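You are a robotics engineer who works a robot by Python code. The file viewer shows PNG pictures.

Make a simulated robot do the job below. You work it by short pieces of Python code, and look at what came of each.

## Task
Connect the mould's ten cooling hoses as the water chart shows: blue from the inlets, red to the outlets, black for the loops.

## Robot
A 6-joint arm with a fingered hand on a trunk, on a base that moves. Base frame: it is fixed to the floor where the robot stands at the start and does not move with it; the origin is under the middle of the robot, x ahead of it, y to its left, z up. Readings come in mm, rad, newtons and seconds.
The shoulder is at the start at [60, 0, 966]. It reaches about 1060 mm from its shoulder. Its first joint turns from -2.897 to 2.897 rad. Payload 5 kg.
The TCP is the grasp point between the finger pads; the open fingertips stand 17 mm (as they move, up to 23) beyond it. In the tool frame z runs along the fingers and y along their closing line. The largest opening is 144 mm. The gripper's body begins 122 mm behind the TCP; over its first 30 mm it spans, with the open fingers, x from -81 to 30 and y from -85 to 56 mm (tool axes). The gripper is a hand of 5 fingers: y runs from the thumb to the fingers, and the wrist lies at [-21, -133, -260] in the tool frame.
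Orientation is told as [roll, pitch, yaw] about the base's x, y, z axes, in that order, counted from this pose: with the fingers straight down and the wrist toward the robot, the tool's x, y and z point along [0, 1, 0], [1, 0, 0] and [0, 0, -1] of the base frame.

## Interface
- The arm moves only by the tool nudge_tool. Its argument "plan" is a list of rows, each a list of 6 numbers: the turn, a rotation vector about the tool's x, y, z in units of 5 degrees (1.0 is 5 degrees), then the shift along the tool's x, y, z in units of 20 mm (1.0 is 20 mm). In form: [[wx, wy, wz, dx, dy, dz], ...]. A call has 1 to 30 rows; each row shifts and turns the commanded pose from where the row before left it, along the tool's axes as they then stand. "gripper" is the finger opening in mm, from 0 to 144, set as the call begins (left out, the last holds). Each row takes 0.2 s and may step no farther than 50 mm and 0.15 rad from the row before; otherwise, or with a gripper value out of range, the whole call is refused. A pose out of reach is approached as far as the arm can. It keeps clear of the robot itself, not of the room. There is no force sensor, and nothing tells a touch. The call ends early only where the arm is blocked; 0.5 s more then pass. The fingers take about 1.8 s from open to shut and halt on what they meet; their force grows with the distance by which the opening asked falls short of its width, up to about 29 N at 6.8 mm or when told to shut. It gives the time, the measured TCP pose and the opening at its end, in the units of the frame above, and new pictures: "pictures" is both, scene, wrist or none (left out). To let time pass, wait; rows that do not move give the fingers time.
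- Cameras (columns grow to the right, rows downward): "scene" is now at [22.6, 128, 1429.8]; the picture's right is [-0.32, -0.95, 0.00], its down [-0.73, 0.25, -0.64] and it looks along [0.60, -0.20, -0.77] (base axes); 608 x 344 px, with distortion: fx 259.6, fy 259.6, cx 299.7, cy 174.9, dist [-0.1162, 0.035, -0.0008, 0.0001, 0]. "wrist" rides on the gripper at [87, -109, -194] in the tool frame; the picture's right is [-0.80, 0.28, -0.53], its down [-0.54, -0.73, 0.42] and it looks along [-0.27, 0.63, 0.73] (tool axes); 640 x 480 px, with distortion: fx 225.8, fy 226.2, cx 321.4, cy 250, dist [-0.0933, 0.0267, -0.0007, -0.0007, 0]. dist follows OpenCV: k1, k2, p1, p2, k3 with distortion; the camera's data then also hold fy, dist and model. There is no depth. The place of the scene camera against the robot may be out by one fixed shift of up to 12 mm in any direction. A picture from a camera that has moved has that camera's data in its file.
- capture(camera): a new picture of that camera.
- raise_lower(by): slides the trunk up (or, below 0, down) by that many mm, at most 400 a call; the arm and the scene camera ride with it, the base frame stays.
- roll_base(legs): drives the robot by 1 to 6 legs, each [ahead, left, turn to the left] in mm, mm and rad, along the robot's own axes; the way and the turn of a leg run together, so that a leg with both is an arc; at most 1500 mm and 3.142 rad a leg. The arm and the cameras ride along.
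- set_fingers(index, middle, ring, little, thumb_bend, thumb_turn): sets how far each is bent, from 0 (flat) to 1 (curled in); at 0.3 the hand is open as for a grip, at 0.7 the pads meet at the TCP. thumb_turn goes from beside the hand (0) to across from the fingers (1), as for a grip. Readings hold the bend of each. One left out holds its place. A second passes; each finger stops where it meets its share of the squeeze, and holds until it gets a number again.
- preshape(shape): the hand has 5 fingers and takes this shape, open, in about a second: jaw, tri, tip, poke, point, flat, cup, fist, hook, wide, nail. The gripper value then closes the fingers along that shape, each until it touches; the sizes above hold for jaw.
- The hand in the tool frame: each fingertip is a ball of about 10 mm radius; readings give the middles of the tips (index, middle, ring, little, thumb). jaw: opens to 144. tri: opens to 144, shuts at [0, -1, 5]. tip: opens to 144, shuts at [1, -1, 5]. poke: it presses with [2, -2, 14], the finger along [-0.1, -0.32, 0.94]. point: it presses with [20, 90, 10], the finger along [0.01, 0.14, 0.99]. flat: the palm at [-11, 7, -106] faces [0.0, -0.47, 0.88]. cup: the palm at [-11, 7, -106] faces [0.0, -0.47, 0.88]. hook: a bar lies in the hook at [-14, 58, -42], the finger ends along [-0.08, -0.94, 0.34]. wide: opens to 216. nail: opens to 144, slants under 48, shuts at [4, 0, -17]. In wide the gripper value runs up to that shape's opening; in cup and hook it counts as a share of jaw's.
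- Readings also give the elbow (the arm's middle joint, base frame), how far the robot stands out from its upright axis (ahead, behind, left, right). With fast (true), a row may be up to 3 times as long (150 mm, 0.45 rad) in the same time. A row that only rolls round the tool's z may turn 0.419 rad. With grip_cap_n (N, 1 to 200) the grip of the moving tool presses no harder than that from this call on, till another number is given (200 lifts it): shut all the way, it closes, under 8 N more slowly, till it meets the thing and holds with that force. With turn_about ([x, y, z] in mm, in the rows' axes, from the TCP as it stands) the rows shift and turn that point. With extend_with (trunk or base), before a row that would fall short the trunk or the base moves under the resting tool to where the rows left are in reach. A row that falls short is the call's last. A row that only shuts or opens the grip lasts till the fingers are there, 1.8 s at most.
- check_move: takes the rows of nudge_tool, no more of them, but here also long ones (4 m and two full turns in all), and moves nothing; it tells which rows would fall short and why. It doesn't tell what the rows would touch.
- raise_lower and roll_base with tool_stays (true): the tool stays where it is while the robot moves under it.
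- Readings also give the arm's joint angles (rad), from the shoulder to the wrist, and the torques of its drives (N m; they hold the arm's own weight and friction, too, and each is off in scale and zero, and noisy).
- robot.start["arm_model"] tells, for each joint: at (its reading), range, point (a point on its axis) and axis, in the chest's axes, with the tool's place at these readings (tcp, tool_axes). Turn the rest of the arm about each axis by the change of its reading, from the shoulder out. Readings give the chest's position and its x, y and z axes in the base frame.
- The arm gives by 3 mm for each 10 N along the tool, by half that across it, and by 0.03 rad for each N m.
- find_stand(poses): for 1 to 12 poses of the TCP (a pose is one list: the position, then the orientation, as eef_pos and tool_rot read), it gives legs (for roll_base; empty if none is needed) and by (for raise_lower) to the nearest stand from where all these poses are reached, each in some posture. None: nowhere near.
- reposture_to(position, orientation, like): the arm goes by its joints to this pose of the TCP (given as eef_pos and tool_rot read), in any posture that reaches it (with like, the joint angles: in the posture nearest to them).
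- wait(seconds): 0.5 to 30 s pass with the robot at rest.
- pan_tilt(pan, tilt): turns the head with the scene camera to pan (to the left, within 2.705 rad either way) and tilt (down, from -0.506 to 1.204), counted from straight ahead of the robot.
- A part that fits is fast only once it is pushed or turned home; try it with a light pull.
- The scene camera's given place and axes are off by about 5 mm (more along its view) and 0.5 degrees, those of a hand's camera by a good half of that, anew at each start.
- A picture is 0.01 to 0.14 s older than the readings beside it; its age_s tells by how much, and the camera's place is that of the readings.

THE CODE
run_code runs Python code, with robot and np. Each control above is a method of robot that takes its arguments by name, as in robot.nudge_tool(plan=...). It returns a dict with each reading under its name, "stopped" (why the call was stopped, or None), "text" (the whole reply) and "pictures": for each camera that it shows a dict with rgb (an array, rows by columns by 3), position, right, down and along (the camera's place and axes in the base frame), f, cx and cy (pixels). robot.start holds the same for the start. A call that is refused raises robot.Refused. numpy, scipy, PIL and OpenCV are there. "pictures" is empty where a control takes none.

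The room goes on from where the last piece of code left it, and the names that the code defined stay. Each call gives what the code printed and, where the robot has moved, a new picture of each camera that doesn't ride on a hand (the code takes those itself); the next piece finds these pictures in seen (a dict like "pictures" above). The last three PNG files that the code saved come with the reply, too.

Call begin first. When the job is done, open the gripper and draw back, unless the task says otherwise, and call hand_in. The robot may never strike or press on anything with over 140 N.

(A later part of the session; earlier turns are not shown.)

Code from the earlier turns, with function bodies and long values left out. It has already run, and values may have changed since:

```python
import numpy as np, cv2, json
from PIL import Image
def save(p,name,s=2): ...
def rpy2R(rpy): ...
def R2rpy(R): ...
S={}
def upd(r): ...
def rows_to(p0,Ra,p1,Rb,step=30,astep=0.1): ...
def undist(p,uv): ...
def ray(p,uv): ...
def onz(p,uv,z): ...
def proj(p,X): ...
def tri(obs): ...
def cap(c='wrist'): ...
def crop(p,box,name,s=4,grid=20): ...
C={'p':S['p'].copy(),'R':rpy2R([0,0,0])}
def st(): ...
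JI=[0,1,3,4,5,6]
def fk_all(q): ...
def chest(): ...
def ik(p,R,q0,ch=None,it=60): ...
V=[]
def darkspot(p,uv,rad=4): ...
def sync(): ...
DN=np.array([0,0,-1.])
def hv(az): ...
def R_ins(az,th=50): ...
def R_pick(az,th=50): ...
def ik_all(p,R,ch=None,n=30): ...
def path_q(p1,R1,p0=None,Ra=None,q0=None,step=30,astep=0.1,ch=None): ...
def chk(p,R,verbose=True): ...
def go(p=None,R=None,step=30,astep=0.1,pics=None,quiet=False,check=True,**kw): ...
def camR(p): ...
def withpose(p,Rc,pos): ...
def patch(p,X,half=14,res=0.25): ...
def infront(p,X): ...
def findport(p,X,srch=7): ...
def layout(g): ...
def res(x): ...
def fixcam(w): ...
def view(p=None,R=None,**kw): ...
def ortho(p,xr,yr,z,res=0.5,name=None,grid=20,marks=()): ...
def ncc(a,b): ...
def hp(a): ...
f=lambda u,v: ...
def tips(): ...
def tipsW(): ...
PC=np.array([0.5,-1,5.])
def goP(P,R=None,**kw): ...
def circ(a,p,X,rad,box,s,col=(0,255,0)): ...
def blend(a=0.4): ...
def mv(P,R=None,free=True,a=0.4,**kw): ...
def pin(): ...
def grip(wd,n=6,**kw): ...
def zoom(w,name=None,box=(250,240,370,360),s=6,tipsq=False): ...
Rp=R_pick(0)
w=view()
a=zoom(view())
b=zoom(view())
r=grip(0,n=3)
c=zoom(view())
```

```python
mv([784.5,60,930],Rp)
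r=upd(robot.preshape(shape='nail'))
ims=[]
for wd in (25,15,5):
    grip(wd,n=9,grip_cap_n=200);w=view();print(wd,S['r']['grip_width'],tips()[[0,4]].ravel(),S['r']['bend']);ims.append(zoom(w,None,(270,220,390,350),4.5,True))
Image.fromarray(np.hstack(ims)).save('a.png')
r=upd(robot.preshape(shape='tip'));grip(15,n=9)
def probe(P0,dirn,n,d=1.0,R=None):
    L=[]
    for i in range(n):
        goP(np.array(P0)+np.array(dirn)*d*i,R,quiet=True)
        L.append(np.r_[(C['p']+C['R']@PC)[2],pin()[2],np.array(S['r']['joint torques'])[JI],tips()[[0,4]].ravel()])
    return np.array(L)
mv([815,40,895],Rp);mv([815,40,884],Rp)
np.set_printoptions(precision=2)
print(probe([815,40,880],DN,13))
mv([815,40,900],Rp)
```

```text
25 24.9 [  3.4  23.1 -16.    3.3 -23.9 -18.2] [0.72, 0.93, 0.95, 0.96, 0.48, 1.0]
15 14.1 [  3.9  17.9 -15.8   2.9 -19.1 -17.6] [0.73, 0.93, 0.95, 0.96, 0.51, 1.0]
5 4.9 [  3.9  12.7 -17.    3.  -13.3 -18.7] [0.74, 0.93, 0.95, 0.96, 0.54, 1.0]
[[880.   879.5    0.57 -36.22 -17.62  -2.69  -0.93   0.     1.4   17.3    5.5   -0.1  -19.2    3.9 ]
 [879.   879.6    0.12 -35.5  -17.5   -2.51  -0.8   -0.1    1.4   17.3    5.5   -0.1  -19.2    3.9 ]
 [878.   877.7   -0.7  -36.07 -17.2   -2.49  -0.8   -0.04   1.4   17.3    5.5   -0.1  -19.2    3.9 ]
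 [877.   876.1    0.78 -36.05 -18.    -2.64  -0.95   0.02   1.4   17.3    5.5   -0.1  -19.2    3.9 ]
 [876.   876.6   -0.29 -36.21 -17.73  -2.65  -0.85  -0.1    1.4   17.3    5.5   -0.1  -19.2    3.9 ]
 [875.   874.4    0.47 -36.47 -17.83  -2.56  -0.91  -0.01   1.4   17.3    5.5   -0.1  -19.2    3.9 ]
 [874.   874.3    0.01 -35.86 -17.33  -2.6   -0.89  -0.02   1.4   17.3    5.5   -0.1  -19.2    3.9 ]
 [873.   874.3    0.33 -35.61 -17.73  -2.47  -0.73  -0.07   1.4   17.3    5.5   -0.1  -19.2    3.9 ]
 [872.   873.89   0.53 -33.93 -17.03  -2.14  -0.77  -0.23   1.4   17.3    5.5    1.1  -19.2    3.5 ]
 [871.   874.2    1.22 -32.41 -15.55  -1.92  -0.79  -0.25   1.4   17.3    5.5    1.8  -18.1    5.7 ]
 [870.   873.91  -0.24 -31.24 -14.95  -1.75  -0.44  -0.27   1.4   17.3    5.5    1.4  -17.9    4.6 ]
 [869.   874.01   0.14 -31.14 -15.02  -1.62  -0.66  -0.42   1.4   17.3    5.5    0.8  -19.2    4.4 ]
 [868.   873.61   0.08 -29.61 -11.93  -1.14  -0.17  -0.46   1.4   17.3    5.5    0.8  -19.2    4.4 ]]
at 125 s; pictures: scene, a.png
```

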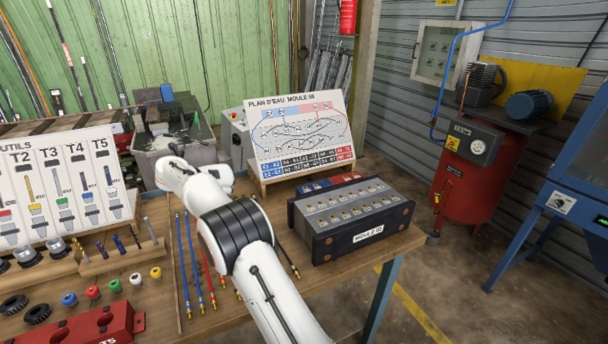

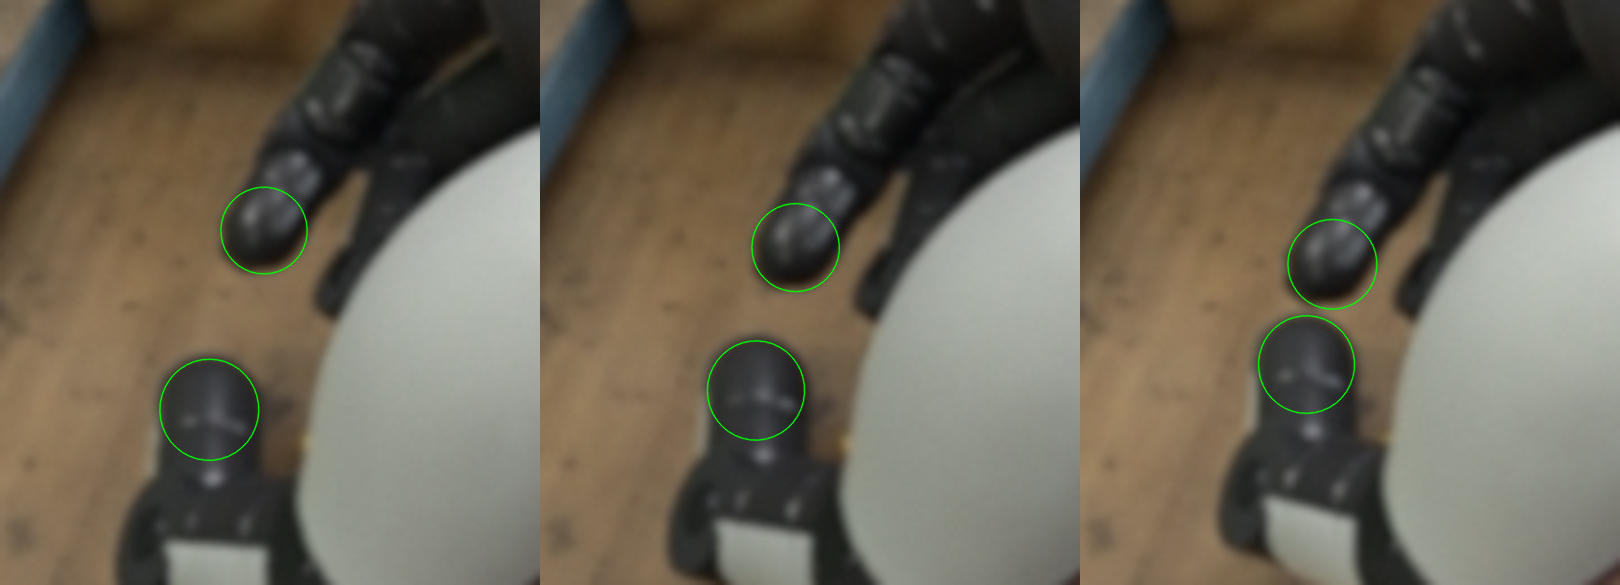

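```python
def Jt():
    T,P,Ax=fk_all(S['r']['joint angles']);ch=chest();pl=T[:3,3]+T[:3,:3]@PC
    return (np.cross(Ax,pl-P)/1000)@ch[:3,:3].T   # 6x3 : torque = Jt @ force
TW=np.array([0.5,0.35,0.3,0.08,0.08,0.05])
def tq(): return np.array(S['r']['joint torques'])[JI]
def fup(t0,d=np.array([0,0,1.])):
    j=Jt()@d/TW; return float(-(j@((tq()-t0)/TW))/(j@j))
def touch(P0,R,zmin,d=1.0,fmax=3,v=True):
    P0=np.array(P0,float);goP(P0+[0,0,2],R);goP(P0+[0,0,1],R);t0=tq();goP(P0,R);t0=(t0+tq())/2;L=[];z=P0[2]
    while z>zmin:
        z-=d;goP([P0[0],P0[1],z],R,quiet=True);f=fup(t0);L.append((z,pin()[2],f))
        if f>fmax:break
    if v:print(' '.join('%.0f:%.1f/%.1fN'%l for l in L))
    return L
for sh,th in [('tip',70),('tip',90),('nail',90),('nail',70)]:
    PC=np.array([0.5,-1,5.]) if sh=='tip' else np.array([3.5,-0.5,-17.])
    if sh!=S['r']['shape']: upd(robot.preshape(shape=sh));grip(20,n=9)
    R=R_pick(0,th);mv([810,40,915],R);mv([810,40,895],R);mv([810,40,885],R)
    print(sh,th);touch([810,40,879],R,865,fmax=4);print(tipsW()[[0,4],2],tips()[[0,4]].ravel());mv([810,40,915],R)
```

```text
Traceback (most recent call last):
  File "code25", line 19, in <module>
    R=R_pick(0,th);mv([810,40,915],R);mv([810,40,895],R);mv([810,40,885],R)
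                   ~~^^^^^^^^^^^^^^^^
  File "code20", line 6, in mv
    r=goP(P,R,**kw)
  File "code19", line 9, in goP
    return go(np.array(P,float)-R@PC,R,**kw)
  File "code10", line 8, in go
    if c.get('would fall short') and 'row' in str(c.get('would fall short')): raise RuntimeError('check: '+str(c['would fall short']))
                                                                              ^^^^^^^^^^^^^^^^^^^^^^^^^^^^^^^^^^^^^^^^^^^^^^^^^^^^^^^^
RuntimeError: check: row 4 (row 4: the arm is stretched; short by 4.0 mm and 0.087 rad; the last pose is in reach with the trunk moved by 150.0 mm; with extend_with the robot looks for a place from which the rows are in reach)
at 125 s; pictures: scene
```

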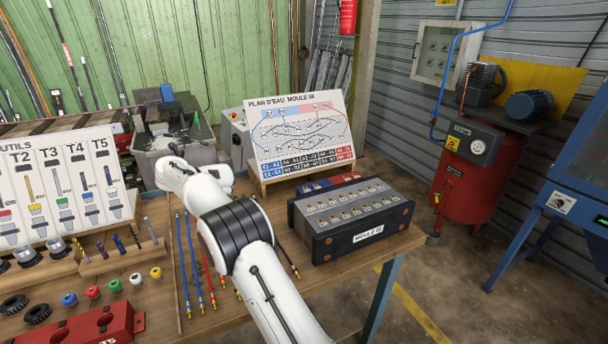

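```python
mv([720,40,960],Rp)
r=upd(robot.raise_lower(by=150));r=upd(robot.roll_base(legs=[[80,0,0]]));sync();st()
for sh,th in [('tip',70),('tip',90),('nail',90),('nail',70)]:
    PC=np.array([0.5,-1,5.]) if sh=='tip' else np.array([3.5,-0.5,-17.])
    if sh!=S['r']['shape']: upd(robot.preshape(shape=sh));grip(20,n=9)
    R=R_pick(0,th);mv([810,40,925],R);mv([810,40,895],R);mv([810,40,885],R)
    print(sh,th);touch([810,40,879],R,865,fmax=4);print(tipsW()[[0,4],2],tips()[[0,4]].ravel());mv([810,40,925],R)
st()
```

```text
t 129.9 p [ 796.9   36.5 1113.8] cmd [ 796.9   36.5 1113.8] rot [0.698, -0.002, -1.57] dR [0. 0. 0.] w 14.8 q [-0.279, 0.518, 0.0, 1.4, -1.333, 1.21, 2.224]
tip 70
878:879.5/0.2N 877:878.6/0.5N 876:878.6/0.8N 875:876.0/0.4N 874:875.6/0.2N 873:873.9/0.3N 872:874.0/0.3N 871:873.7/2.2N 870:872.5/3.6N 869:872.4/4.9N
[872.16 873.14] [  1.4  17.3   5.5   1.2 -18.1   4.5]
Traceback (most recent call last):
  File "code26", line 7, in <module>
    R=R_pick(0,th);mv([810,40,925],R);mv([810,40,895],R);mv([810,40,885],R)
                   ~~^^^^^^^^^^^^^^^^
  File "code20", line 6, in mv
    r=goP(P,R,**kw)
  File "code19", line 9, in goP
    return go(np.array(P,float)-R@PC,R,**kw)
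  File "code10", line 8, in go
    if c.get('would fall short') and 'row' in str(c.get('would fall short')): raise RuntimeError('check: '+str(c['would fall short']))
                                                                              ^^^^^^^^^^^^^^^^^^^^^^^^^^^^^^^^^^^^^^^^^^^^^^^^^^^^^^^^
RuntimeError: check: row 4 (row 4: the arm is stretched; short by 1.0 mm and 0.07 rad; no clear posture reaches the last pose from here; it does with the base 100.0 mm ahead and 0.0 to the left; it does with the tool turned by [0.367, -0.367, 0.0] rad about the base axes; with extend_with the robot looks for a place from which the rows are in reach)
at 140 s; pictures: scene
```

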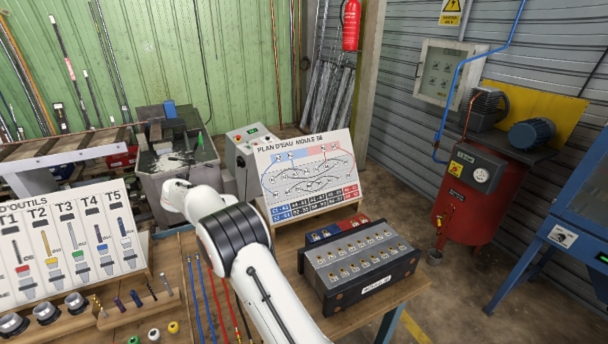

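```python
PC=np.array([0.5,-1,5.]);R=R_pick(0,60)
grip(28,n=5);mv([770,70,915],R);w=view();o=ortho(w,(730,840),(50,170),869.5,0.2,'b.png',grid=10)
```

```text
at 144 s; pictures: scene, b.png
```

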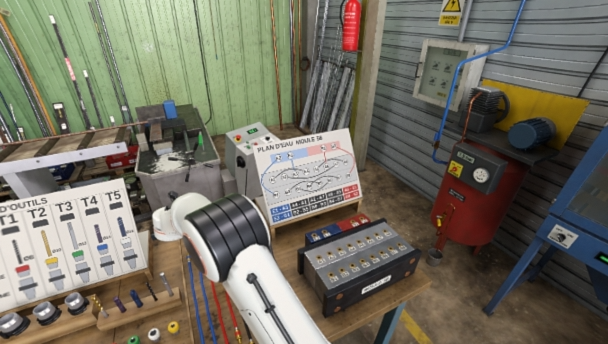

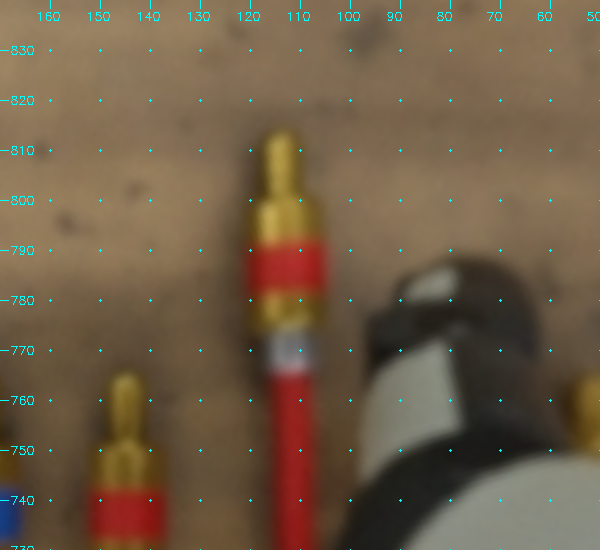

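```python
upd(robot.preshape(shape='nail'));grip(25,n=9);PC=np.array([3.5,-0.5,-17.]);R=R_pick(1,65)
P=np.array([785,112.5,0.])
mv(P+[0,0,925],R);mv(P+[0,0,895],R);mv(P+[0,0,885],R)
L=touch(P+[0,0,879],R,865,fmax=2.5);print(tipsW()[[0,4]]);ims=[zoom(view(),None,(260,220,380,340),3.4)]
r=grip(0,n=10,grip_cap_n=5);print(r['grip_width'],tips()[[0,4]].ravel(),pin());ims.append(zoom(view(),None,(260,220,380,340),3.4))
for z in (876,884):
    goP(P+[0,0,z],R,step=8);ims.append(zoom(view(),None,(260,220,380,340),3.4));print(S['r']['grip_width'],tips()[[0,4]].ravel(),pin())
Image.fromarray(np.hstack(ims)).save('a.png')
```

```text
878:878.9/0.3N 877:878.8/0.2N 876:877.8/0.6N 875:877.0/1.0N 874:876.6/2.2N 873:876.3/3.1N
[[786.69  89.74 875.11]
 [783.8  135.91 877.41]]
8.6 [  5.   12.6 -15.9   2.9 -17.3 -17.6] [785.19 112.72 875.79]
8.0 [  3.5  13.9 -15.9   2.7 -17.  -18.2] [783.49 113.91 877.69]
8.0 [  3.5  13.9 -15.9   2.7 -17.  -18.2] [785.49 113.11 884.39]
at 162 s; pictures: scene, a.png
```

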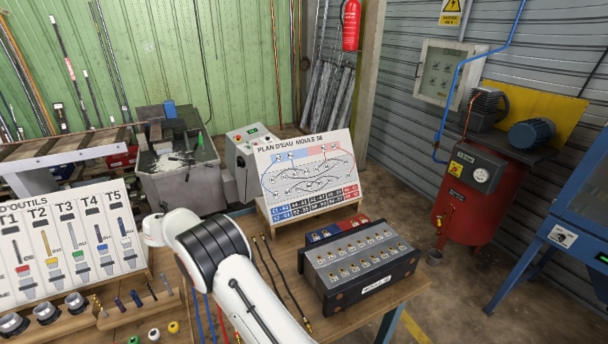

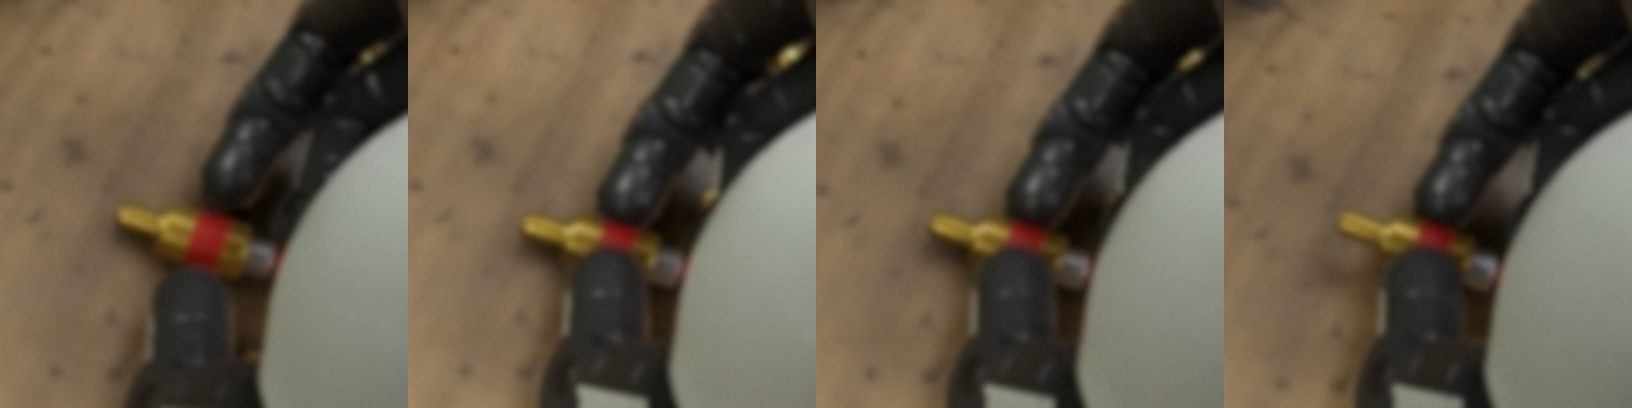

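```python
mv([775,112,920],R,step=10);ims=[zoom(view(),None,(260,220,380,340),5)];print(S['r']['grip_width'])
mv([700,60,1020],R,step=15);w=view();ims.append(zoom(w,None,(260,220,380,340),5));print(S['r']['grip_width'])
Image.fromarray(np.hstack(ims)).save('a.png');save(w,'b.png',1.5)
r=upd(robot.pan_tilt(pan=-0.2,tilt=0.85));st()
```

```text
8.1
8.1
t 167.8 p [ 704.1   59.4 1002. ] cmd [ 704.    59.5 1002.9] rot [0.438, 0.003, -1.554] dR [ 0. -0. -0.] w 8.1 q [-0.332, 0.499, 0.0, 1.606, -1.23, 1.251, 2.152]
at 168 s; pictures: scene, a.png, b.png
```

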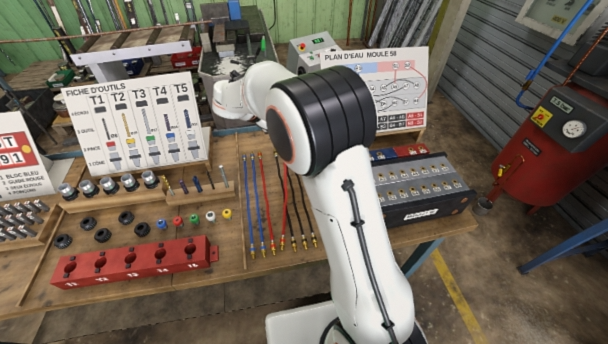

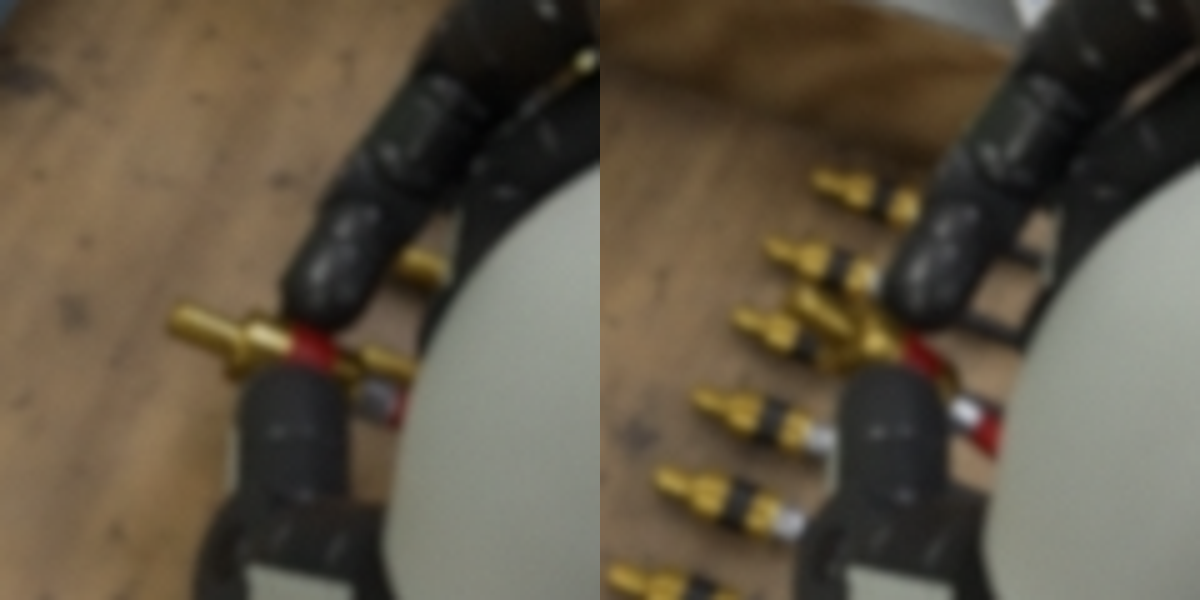

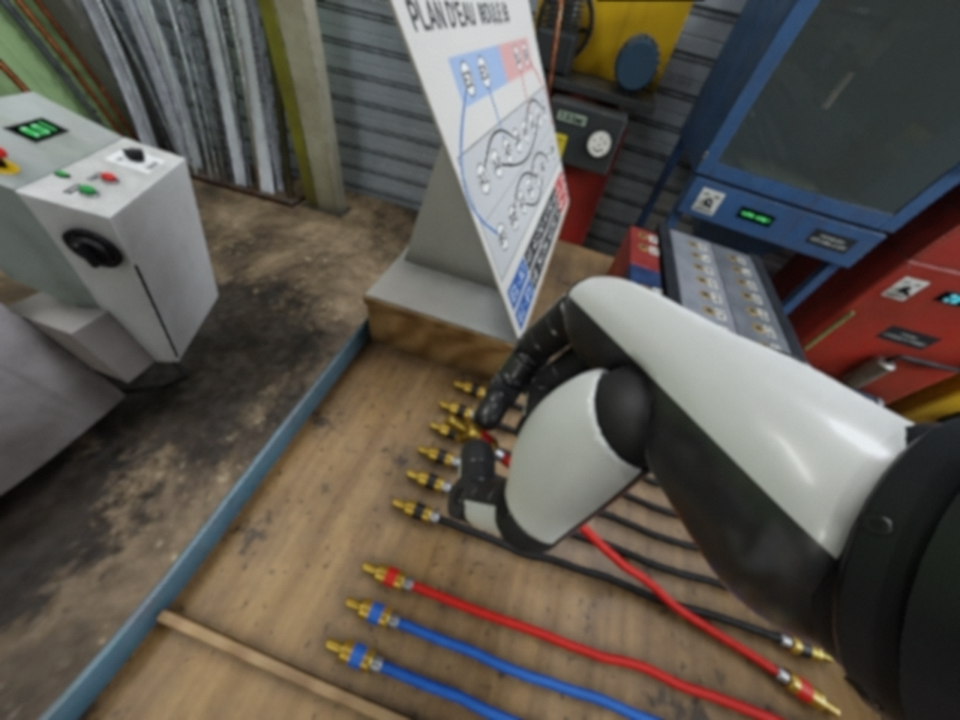

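```python
mv([775,112,920],R,step=15);mv([785,112,882],R,step=10)
Z=lambda:zoom(view(),None,(270,240,360,330),4.5)
ims=[Z()];print(S['r']['grip_width'],tips()[[0,4]].ravel())
for f in (10,18,200):
    r=grip(0,n=8,grip_cap_n=f);ims.append(Z());print(f,S['r']['grip_width'],tips()[[0,4]].ravel())
Image.fromarray(np.hstack(ims)).save('a.png')
```

```text
8.1 [  4.1  13.5 -15.5   2.7 -17.  -18.2]
10 7.5 [  5.1  13.2 -16.4   2.5 -16.5 -17.4]
18 5.7 [  3.7  13.  -15.    2.5 -16.5 -17.4]
200 5.7 [  4.9  12.7 -15.3   2.5 -16.5 -17.4]
at 179 s; pictures: scene, a.png
```

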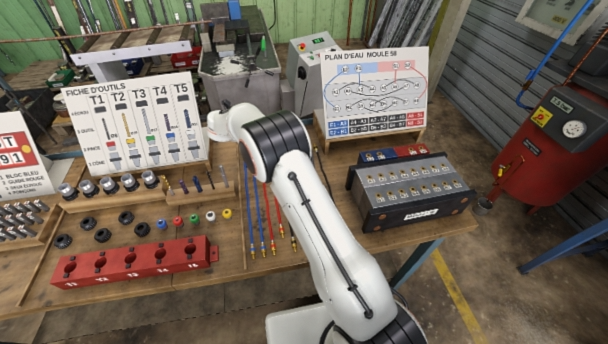

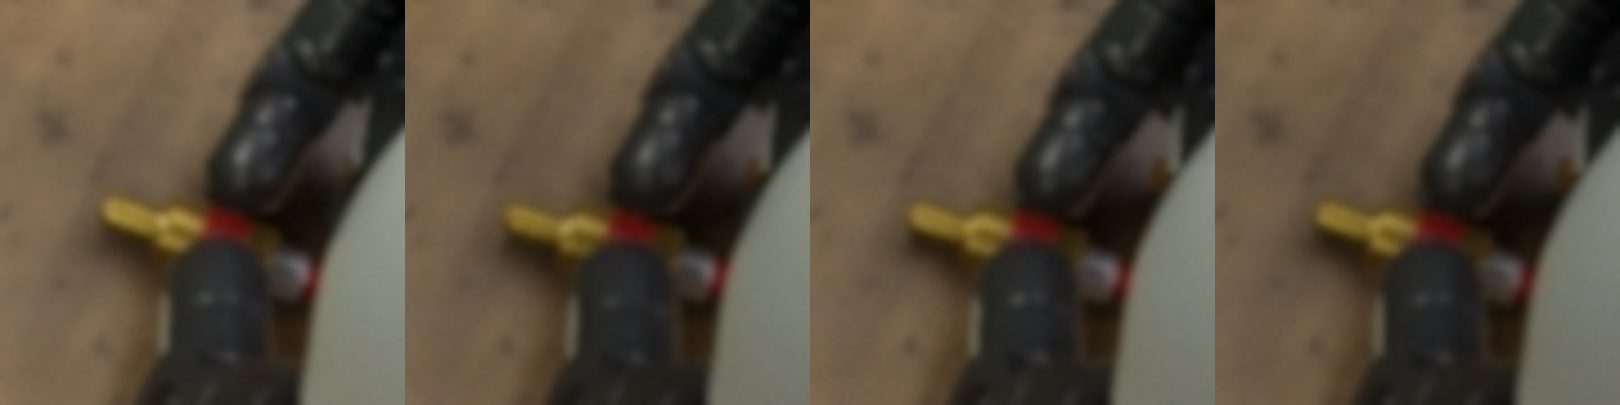

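```python
mv([775,112,920],R,step=15);ims=[Z()]
mv([700,60,1020],R,step=15);ims.append(Z());upd(robot.wait(seconds=5));ims.append(Z())
mv([620,0,1150],R,step=15);ims.append(Z());print(S['r']['grip_width'])
Image.fromarray(np.hstack(ims)).save('a.png');save(fixcam(V[-1]),'b.png',1.5)
```

```text
4.5
at 192 s; pictures: scene, a.png, b.png
```

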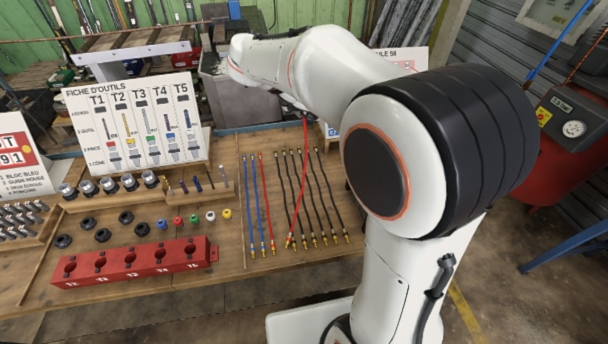

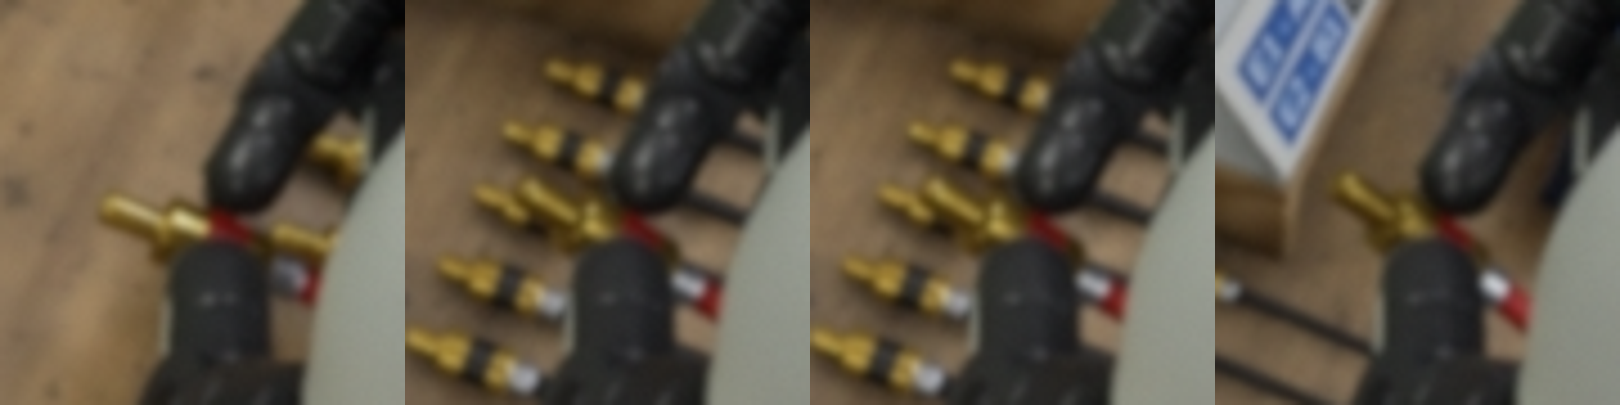

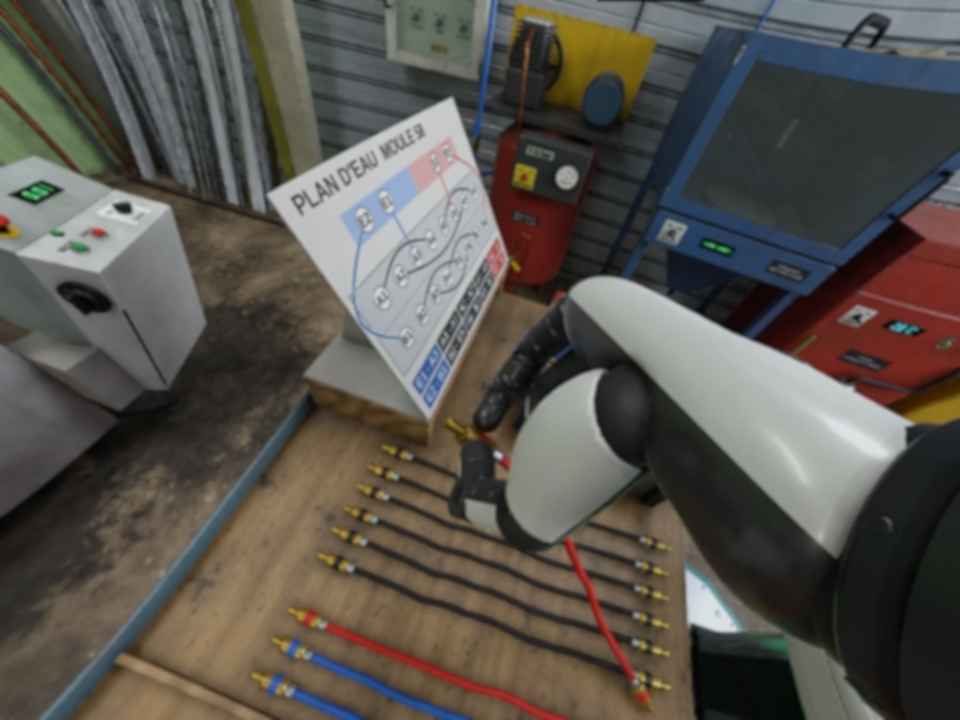

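```python
mv([700,80,1020],R,step=20);mv([775,112,920],R,step=15);mv([790,112,890],R,step=10);goP([790,112,877],R,step=5)
grip(28,n=5);mv([790,112,920],R);mv([700,60,1020],R)
grip(8,n=5)
for b in (0.3,0.5,0.6,0.65,0.7,0.74,0.78,0.82,0.86,0.9,1.0):
    r=upd(robot.set_fingers(middle=b,ring=b,little=b));print(b,np.array(r['bend']),tips().ravel().round(0).astype(int))
```

```text
0.3 [0.74 0.82 0.83 0.85 0.54 1.  ] [  4  15 -16 -14   4 -40 -37  -1 -51 -55  -4 -63   3 -15 -18]
0.5 [0.74 0.7  0.72 0.76 1.   1.  ] [  4  14 -16 -15  27 -14 -38  22 -24 -55  10 -42   3 -15 -18]
0.6 [0.74 0.66 0.7  0.73 1.   1.  ] [  5  13 -16 -16  22  -1 -38  17  -9 -56  12 -30   3 -15 -18]
0.65 [0.74 0.64 0.65 0.69 1.   1.  ] [  5  13 -16 -16  19   6 -39  20   0 -59  18 -20   3 -15 -18]
0.7 [0.74 0.69 0.7  0.7  1.   1.  ] [  5  13 -16 -15  10   6 -39  12   1 -61  13 -17   3 -15 -18]
0.74 [0.74 0.74 0.74 0.74 1.   1.  ] [  6  13 -16 -15   0  -4 -37  -2  -9 -55   2 -24   3 -15 -18]
0.78 [0.74 0.77 0.78 0.78 1.   1.  ] [  6  13 -16 -14  -9 -15 -37 -12 -21 -52  -9 -34   4 -15 -19]
0.82 [0.74 0.81 0.82 0.82 0.52 1.  ] [  6  13 -16 -14 -16 -28 -35 -18 -35 -50 -17 -45   4 -15 -19]
0.86 [0.74 0.86 0.86 0.86 0.53 1.  ] [  6  13 -16 -13 -20 -43 -34 -23 -47 -49 -20 -57   2 -15 -18]
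0.9 [0.74 0.9  0.9  0.9  0.53 1.  ] [  4  14 -16 -14 -19 -55 -33 -25 -60 -48 -21 -70   2 -15 -18]
1.0 [0.74 0.97 0.97 0.97 0.53 1.  ] [  4  14 -16 -12 -16 -75 -34 -23 -81 -50 -19 -88   2 -15 -18]
at 218 s; pictures: scene
```

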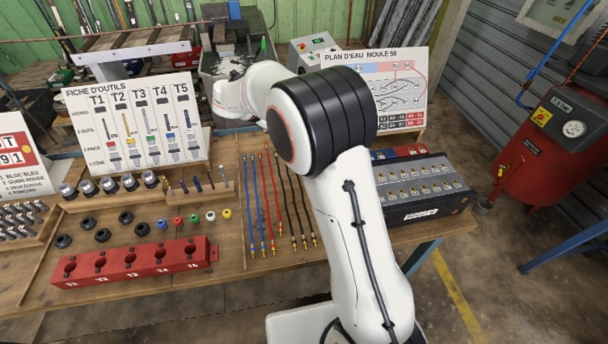

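```python
upd(robot.preshape(shape='nail'));grip(25,n=9,grip_cap_n=5)
mv([770,70,925],R);w=view();o=ortho(w,(730,840),(50,170),869.5,0.2,'b.png',grid=10);print(tips())
```

```text
[[  4.1  22.6 -14.1]
 [-11.9  -4.2 -67.4]
 [-35.5  -9.6 -78.2]
 [-51.6 -12.  -87.8]
 [  2.5 -23.6 -18.5]]
at 224 s; pictures: scene, b.png
```

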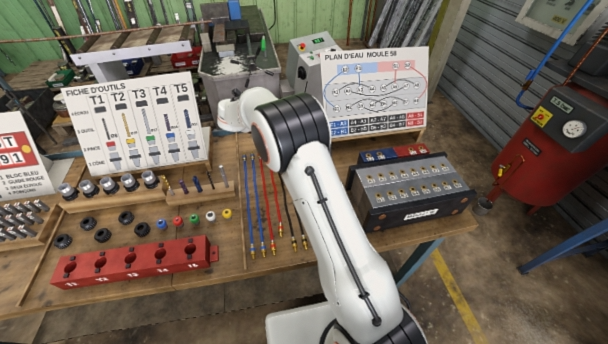

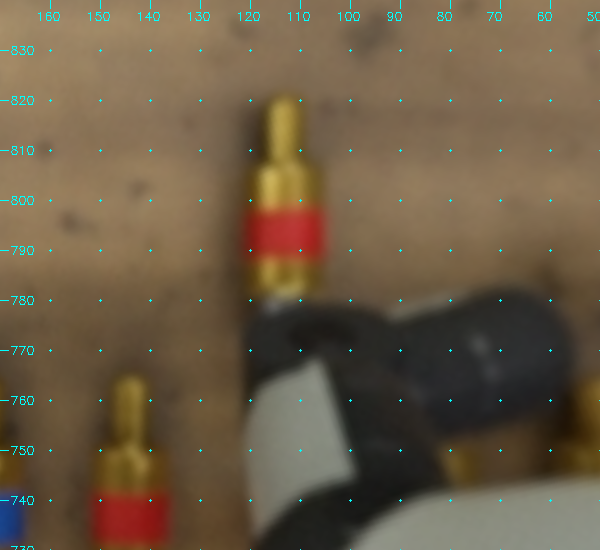

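```python
def fing(n=3,**kw):
    for i in range(n):
        r=upd(robot.set_fingers(**kw))
        idx={'index':0,'middle':1,'ring':2,'little':3}
        if all(abs(r['bend'][idx[k]]-v)<0.015 for k,v in kw.items() if k in idx):break
    return r
R=R_pick(0,70);P=np.array([793,113,0.])
mv(P+[0,0,895],R);mv(P+[0,0,885],R)
L=touch(P+[0,0,879],R,865,fmax=3);print(tipsW()[[0,4]].ravel())
r=grip(0,n=10,grip_cap_n=5);print(r['grip_width'],tips()[[0,4]].ravel(),pin())
mv(P+[0,0,892],R,step=8);r=grip(0,n=6,grip_cap_n=200);ims=[Z()];print(r['grip_width'],tips()[[0,4]].ravel())
mv([750,100,990],R,step=15);ims.append(Z())
r=fing(ring=0.55,n=4);ims.append(Z());print(r['grip_width'],r['bend'],tips().ravel())
mv([775,110,935],R_pick(0,45),step=15);ims.append(Z());print(tipsW()[:,2])
Image.fromarray(np.hstack(ims)).save('a.png');save(fixcam(V[-1]),'b.png',1.5)
```

```text
878:878.5/-0.3N 877:877.4/-0.2N 876:876.3/-0.5N 875:875.6/-0.3N 874:873.9/-0.2N 873:873.0/0.1N 872:872.2/0.1N 871:872.2/0.0N 870:872.1/1.9N 869:871.7/3.6N
[793.66  88.33 871.44 791.79 134.04 872.68]
11.4 [  4.   13.5 -16.    2.9 -18.1 -18. ] [792.72 111.51 871.87]
7.7 [  4.7  13.9 -15.2   3.1 -17.  -18.5]
14.3 [0.74, 1.0, 0.72, 1.0, 0.53, 1.0] [   4.4   13.1  -16.2  -12.9   -2.9  -82.9  -38.2   19.3  -17.4  -52.8   -7.6 -100.5    3.   -17.1  -16.8]
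[935.37 970.17 905.95 954.28 934.95]
at 246 s; pictures: scene, a.png, b.png
```

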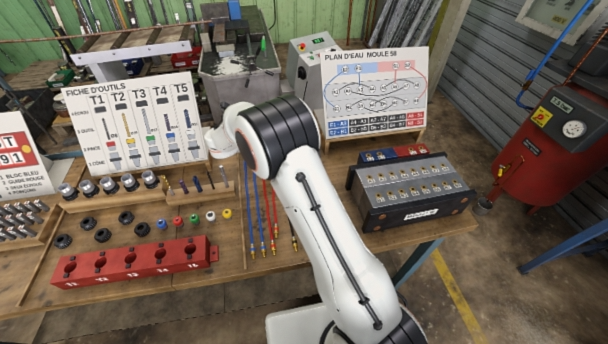

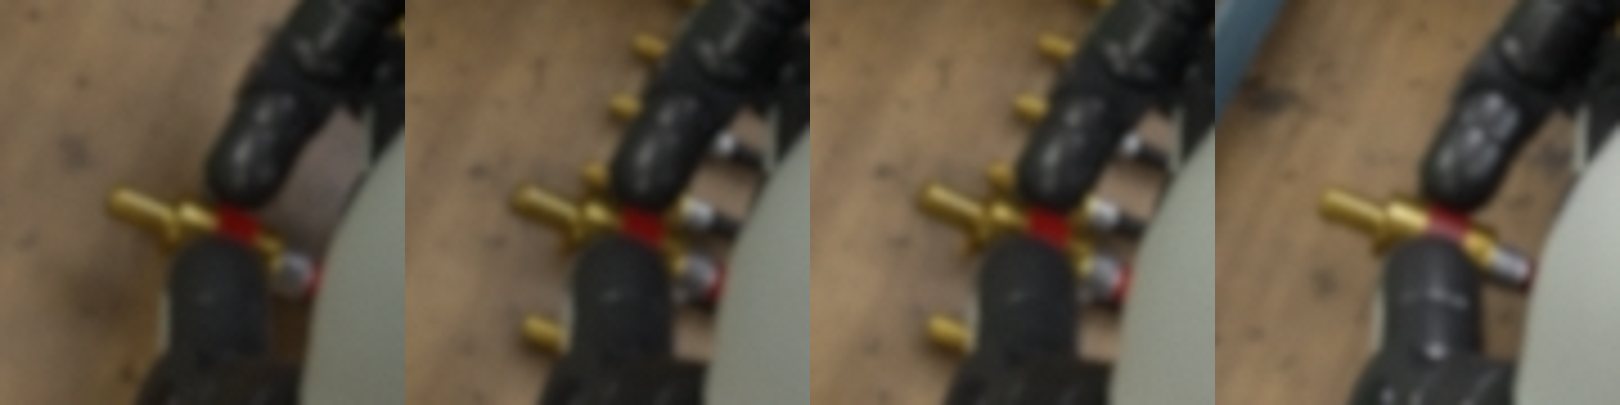

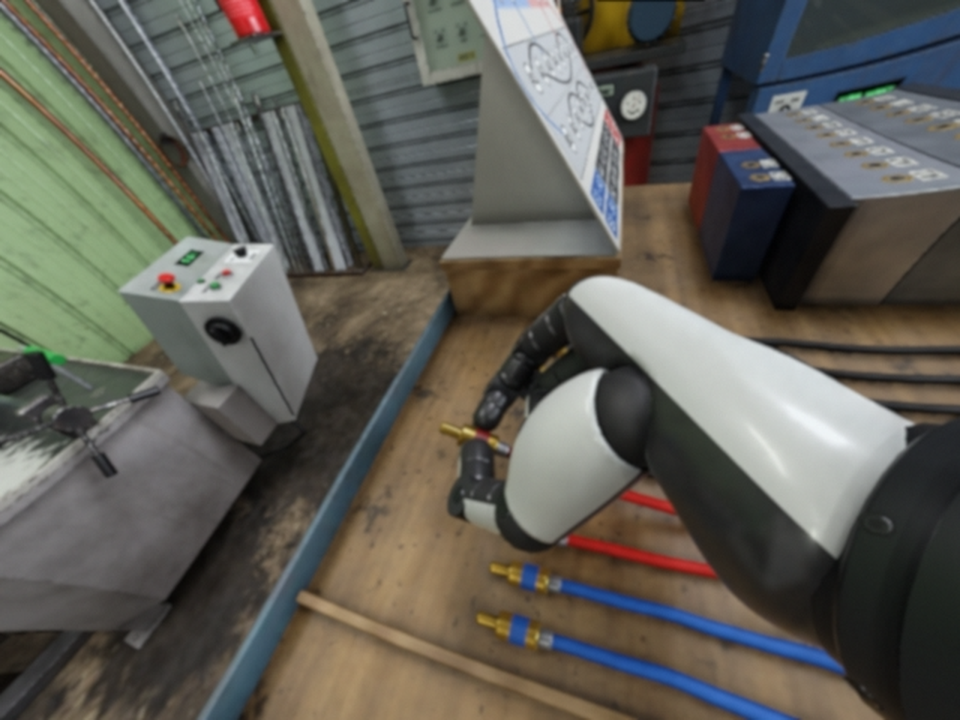

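```python
print(S['r']['bend'],tips().ravel())
r=upd(robot.set_fingers(ring=0.55));print(r['text'][:600])
r=upd(robot.wait(seconds=2));print(r['bend'],tips().ravel())
w=view();a=zoom(w,None,(270,220,440,350),6);
for k in range(5):circ(a,w,tipsW()[k],10,np.array([270,220,440,350]),6)
Image.fromarray(a).save('a.png')
```

```text
[0.74, 1.0, 0.72, 1.0, 0.53, 1.0] [   4.4   13.1  -16.2  -12.9   -2.9  -82.9  -38.2   19.3  -17.4  -52.8   -7.6 -100.5    3.   -17.1  -16.8]
time_s: 246.9
eef_pos: [785.5, 108.7, 920.9]
tool_rot: [0.788, 0.006, -1.567]
grip_width: 14.3
shape: fingers
bend: [0.74, 1.0, 0.64, 1.0, 0.53, 1.0]
fingertips: [[4.4, 13.1, -16.2], [-12.9, -2.9, -82.9], [-37.3, 27.4, -7.9], [-52.8, -7.6, -100.5], [3.0, -17.1, -16.8]]
joint angles: [-0.403, 0.778, 0.0, 1.529, -1.581, 1.096, 2.843]
joint torques: [0.28, -32.08, 0.23, -15.05, -2.28, 0.59, -0.07]
elbow: [281.9, 111.1, 1337.4]
trunk travel left (down, up): [-523.0, 67.0]
robot x, y, heading: [-32.6, 2.4, 0.0]
stands out: [828.0, 319.0, 319.0, 319.0]
chest position: [-31.5, 1.9, 1114.6]
chest axes
[0.74, 1.0, 0.64, 1.0, 0.53, 1.0] [   4.4   13.1  -16.2  -12.9   -2.9  -82.9  -37.8   28.4   -6.9  -52.8   -7.6 -100.5    3.   -17.1  -16.8]
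at 249 s; pictures: scene, a.png
```

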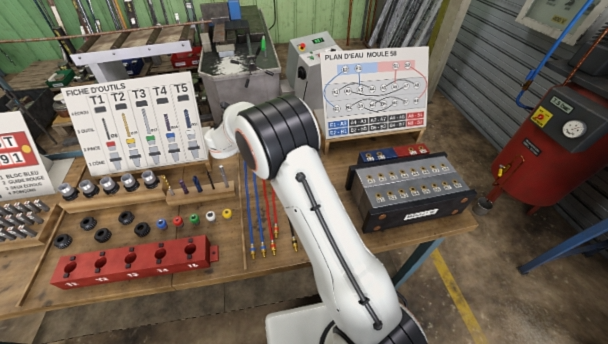

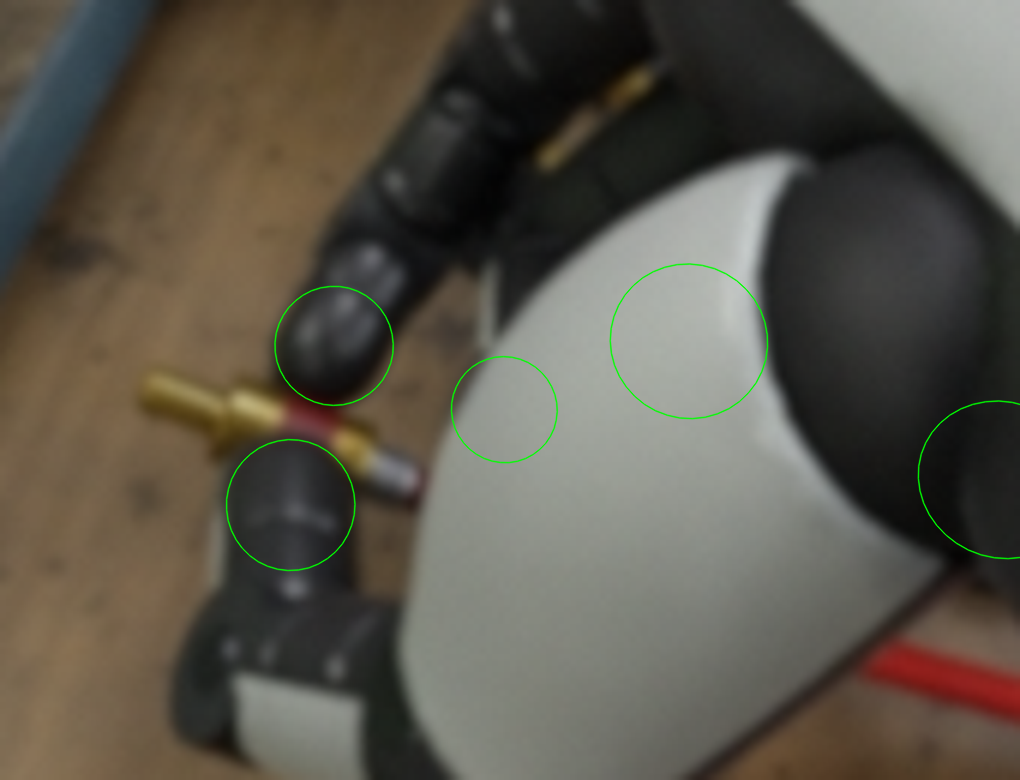

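```python
ims=[]
for b in (0.7,0.74,0.77,0.80):
    r=fing(ring=b,n=3);ims.append(Z());print(b,r['bend'],r['grip_width'],tips()[[0,2,4]].ravel())
Image.fromarray(np.hstack(ims)).save('a.png')
```

```text
0.7 [0.74, 1.0, 0.7, 1.0, 0.53, 1.0] 14.3 [  4.4  13.1 -16.2 -38.8  11.8  -2.6   3.  -17.1 -16.8]
0.74 [0.74, 1.0, 0.74, 1.0, 0.53, 1.0] 14.3 [  4.4  13.1 -16.2 -38.2  -1.6  -8.8   3.  -17.1 -16.8]
0.77 [0.74, 1.0, 0.77, 1.0, 0.53, 1.0] 14.0 [  5.3  12.1 -16.1 -35.6  -9.3 -17.5   3.  -17.1 -16.8]
0.8 [0.74, 1.0, 0.79, 1.0, 0.53, 1.0] 14.0 [  5.3  12.1 -16.1 -36.2 -14.9 -26.6   3.  -17.1 -16.8]
at 255 s; pictures: scene, a.png
```

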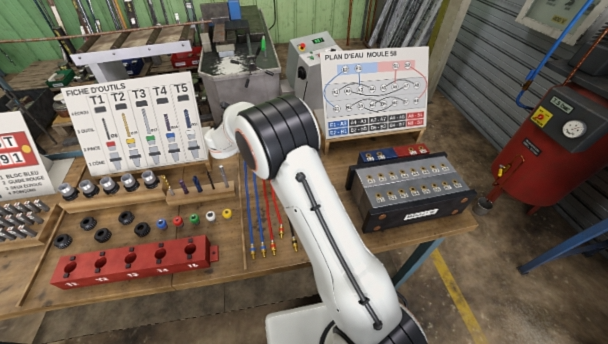

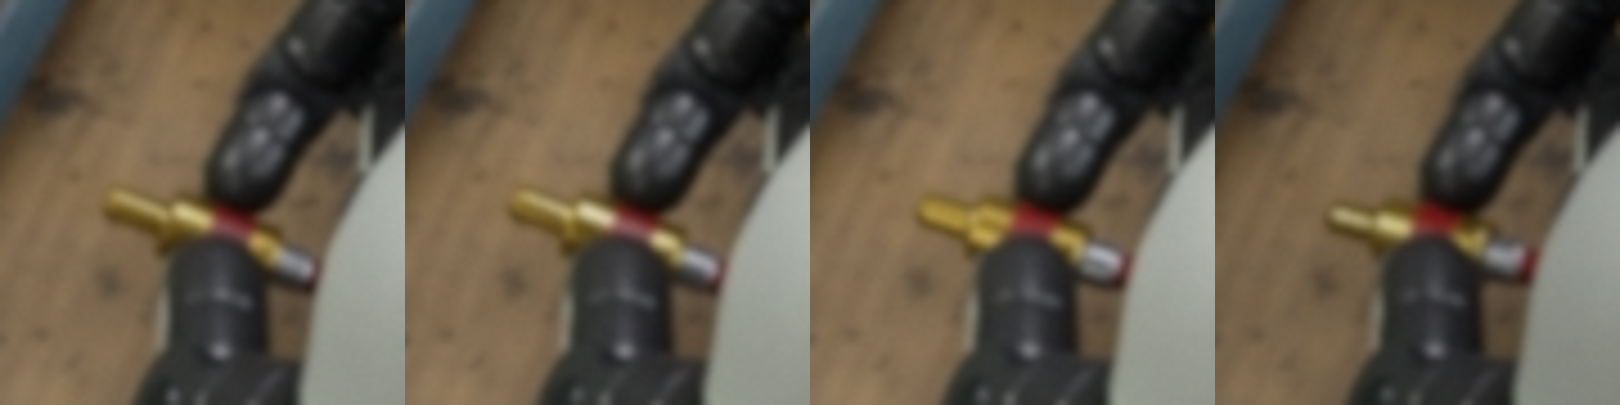

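```python
mv([680,60,1030],R_pick(0,50),step=20);ims=[Z()]
print(chk(np.array([600,-40,1060]),R_ins(-90,48))['text'][:300])
```

```text
qend [-0.3   0.18  2.01 -1.58  1.03  0.6 ] maxerr 0.000 maxstep 0.11 None
every row is in reach
fingertips at the last pose, as now bent (base frame): [[612.0, -25.0, 1067.0], [597.0, 14.0, 1125.0], [585.0, -45.0, 1104.0], [592.0, -1.0, 1167.0], [583.0, -25.0, 1069.0]]
at 258 s; pictures: scene
```

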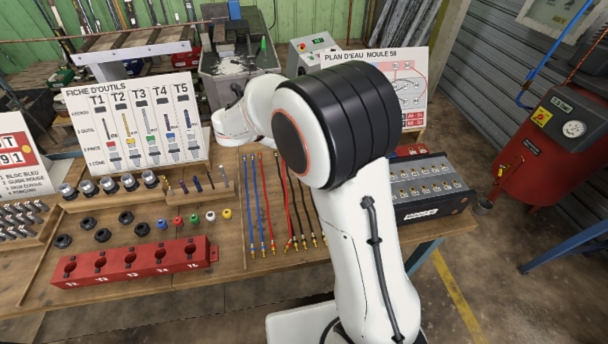

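```python
mv([600,-40,1060],R_ins(-90,48),astep=0.07);w=view();ims.append(zoom(w,None,(270,240,360,330),4.5));st();print(tips().ravel())
Image.fromarray(np.hstack(ims)).save('a.png');save(w,'b.png',1.5)
```

```text
t 265.6 p [ 598.6  -54.9 1052.3] cmd [ 599.7  -55.  1051.7] rot [-0.835, 0.0, 0.0] dR [ 0. -0. -0.] w 2.3 q [-0.272, 0.18, 0.0, 2.026, -1.597, 1.002, 0.625]
[   5.8    8.6  -17.4  -11.    -4.3  -83.2  -36.   -15.7  -28.5  -52.8   -7.6 -100.5    5.5   -9.5  -20.8]
at 266 s; pictures: scene, a.png, b.png
```

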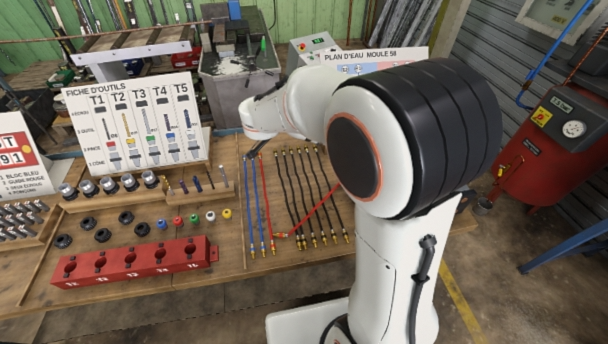

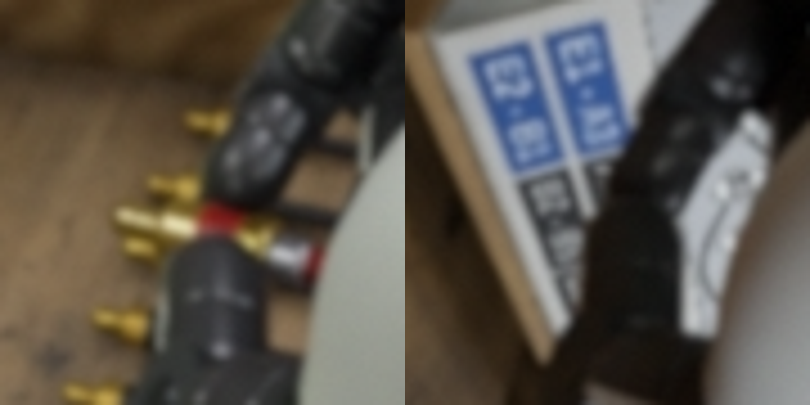

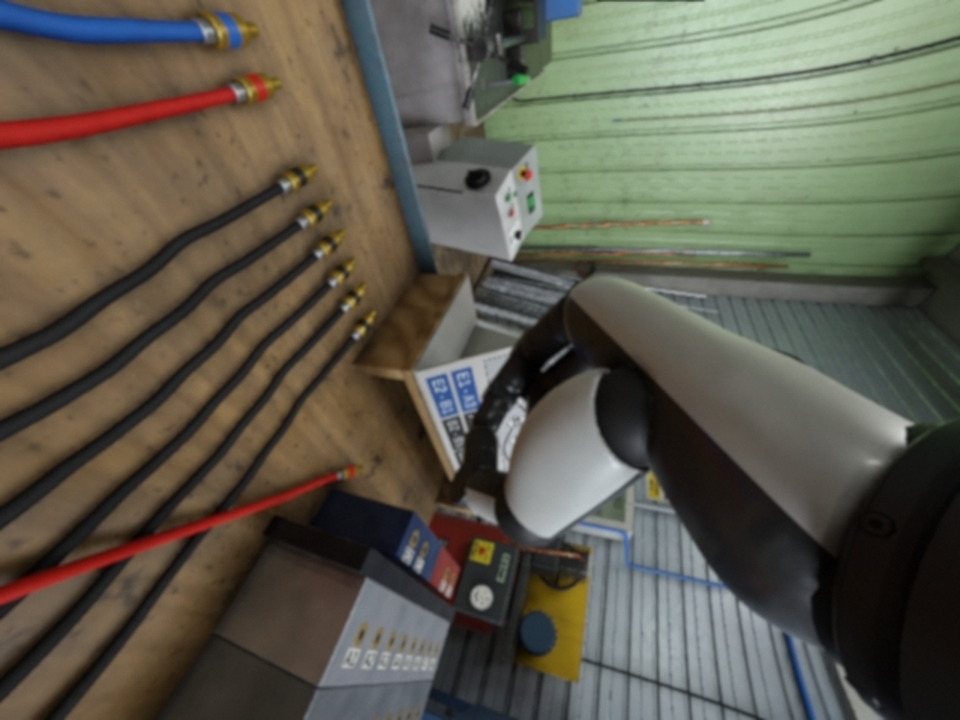

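```python
MISHAP=['red hose slipped from the pinch at ~19 cm and fell on the bench (t=265)']
upd(robot.preshape(shape='tri'));grip(30,n=6);PC=np.array([0,-1,5.])
mv([600,0,1120],R_pick(0,60));w=view();ortho(w,(260,860),(-260,260),869.5,0.6,'b.png',grid=40)
SEG=[(0,13,3.5,'brass'),(13,22.5,7.5,'brass'),(22.5,32.4,7.6,'band'),(32.4,39,7.5,'brass'),(39,47.5,5,'fer'),(47.5,58,3.5,'hose')]
def basis(a):
    e=np.cross(a,[0.31,0.52,0.79]);e/=np.linalg.norm(e);return e,np.cross(a,e)
TT=np.linspace(0,2*np.pi,24,endpoint=False)
def fproj(p,P):
    c=(np.array(P,float).reshape(-1,3)-p['position'])@camR(p)
    xn=c[:,0]/c[:,2];yn=c[:,1]/c[:,2];r2=xn*xn+yn*yn;k1,k2,p1,p2,k3=p['dist'];f=1+k1*r2+k2*r2*r2
    return np.stack([p['f']*(xn*f+2*p1*xn*yn+p2*(r2+2*xn*xn))+p['cx'],p['fy']*(yn*f+p1*(r2+2*yn*yn)+2*p2*xn*yn)+p['cy']],1)
def hulls(p,N,a):
    e,f=basis(a);ring=np.outer(np.cos(TT),e)+np.outer(np.sin(TT),f);H=[]
    for s0,s1,r,c in SEG:
        q=fproj(p,np.vstack([N-a*s0+r*ring,N-a*s1+r*ring]));H.append((cv2.convexHull(q.astype(np.float32))[:,0],c,np.linalg.norm(N-a*(s0+s1)/2-p['position'])))
    return H
def drawplug(img,p,N,a,box,s,col=(0,255,255)):
    for h,c,d in hulls(p,N,a)[:5]: cv2.polylines(img,[np.int32(((h-box[:2])+.5)*s*8)],True,col,1,cv2.LINE_AA,3)
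for k,v in enumerate(V[-24:]): print(len(V)-24+k,v['tp'].round(0),end='; ')
```

```text
30 [790. 113. 868.]; 31 [780. 112. 905.]; 32 [ 704.   59. 1002.]; 33 [789. 112. 864.]; 34 [789. 112. 864.]; 35 [789. 112. 864.]; 36 [789. 112. 864.]; 37 [780. 112. 902.]; 38 [ 704.   60. 1002.]; 39 [ 704.   60. 1002.]; 40 [ 623.    1. 1133.]; 41 [774.  71. 907.]; 42 [796. 112. 875.]; 43 [752.  98. 972.]; 44 [752.  98. 972.]; 45 [786. 109. 921.]; 46 [786. 109. 921.]; 47 [786. 109. 921.]; 48 [786. 109. 921.]; 49 [786. 109. 921.]; 50 [786. 109. 921.]; 51 [ 689.   60. 1015.]; 52 [ 599.  -55. 1052.]; 53 [ 598.   -1. 1125.];
at 275 s; pictures: scene, b.png
```

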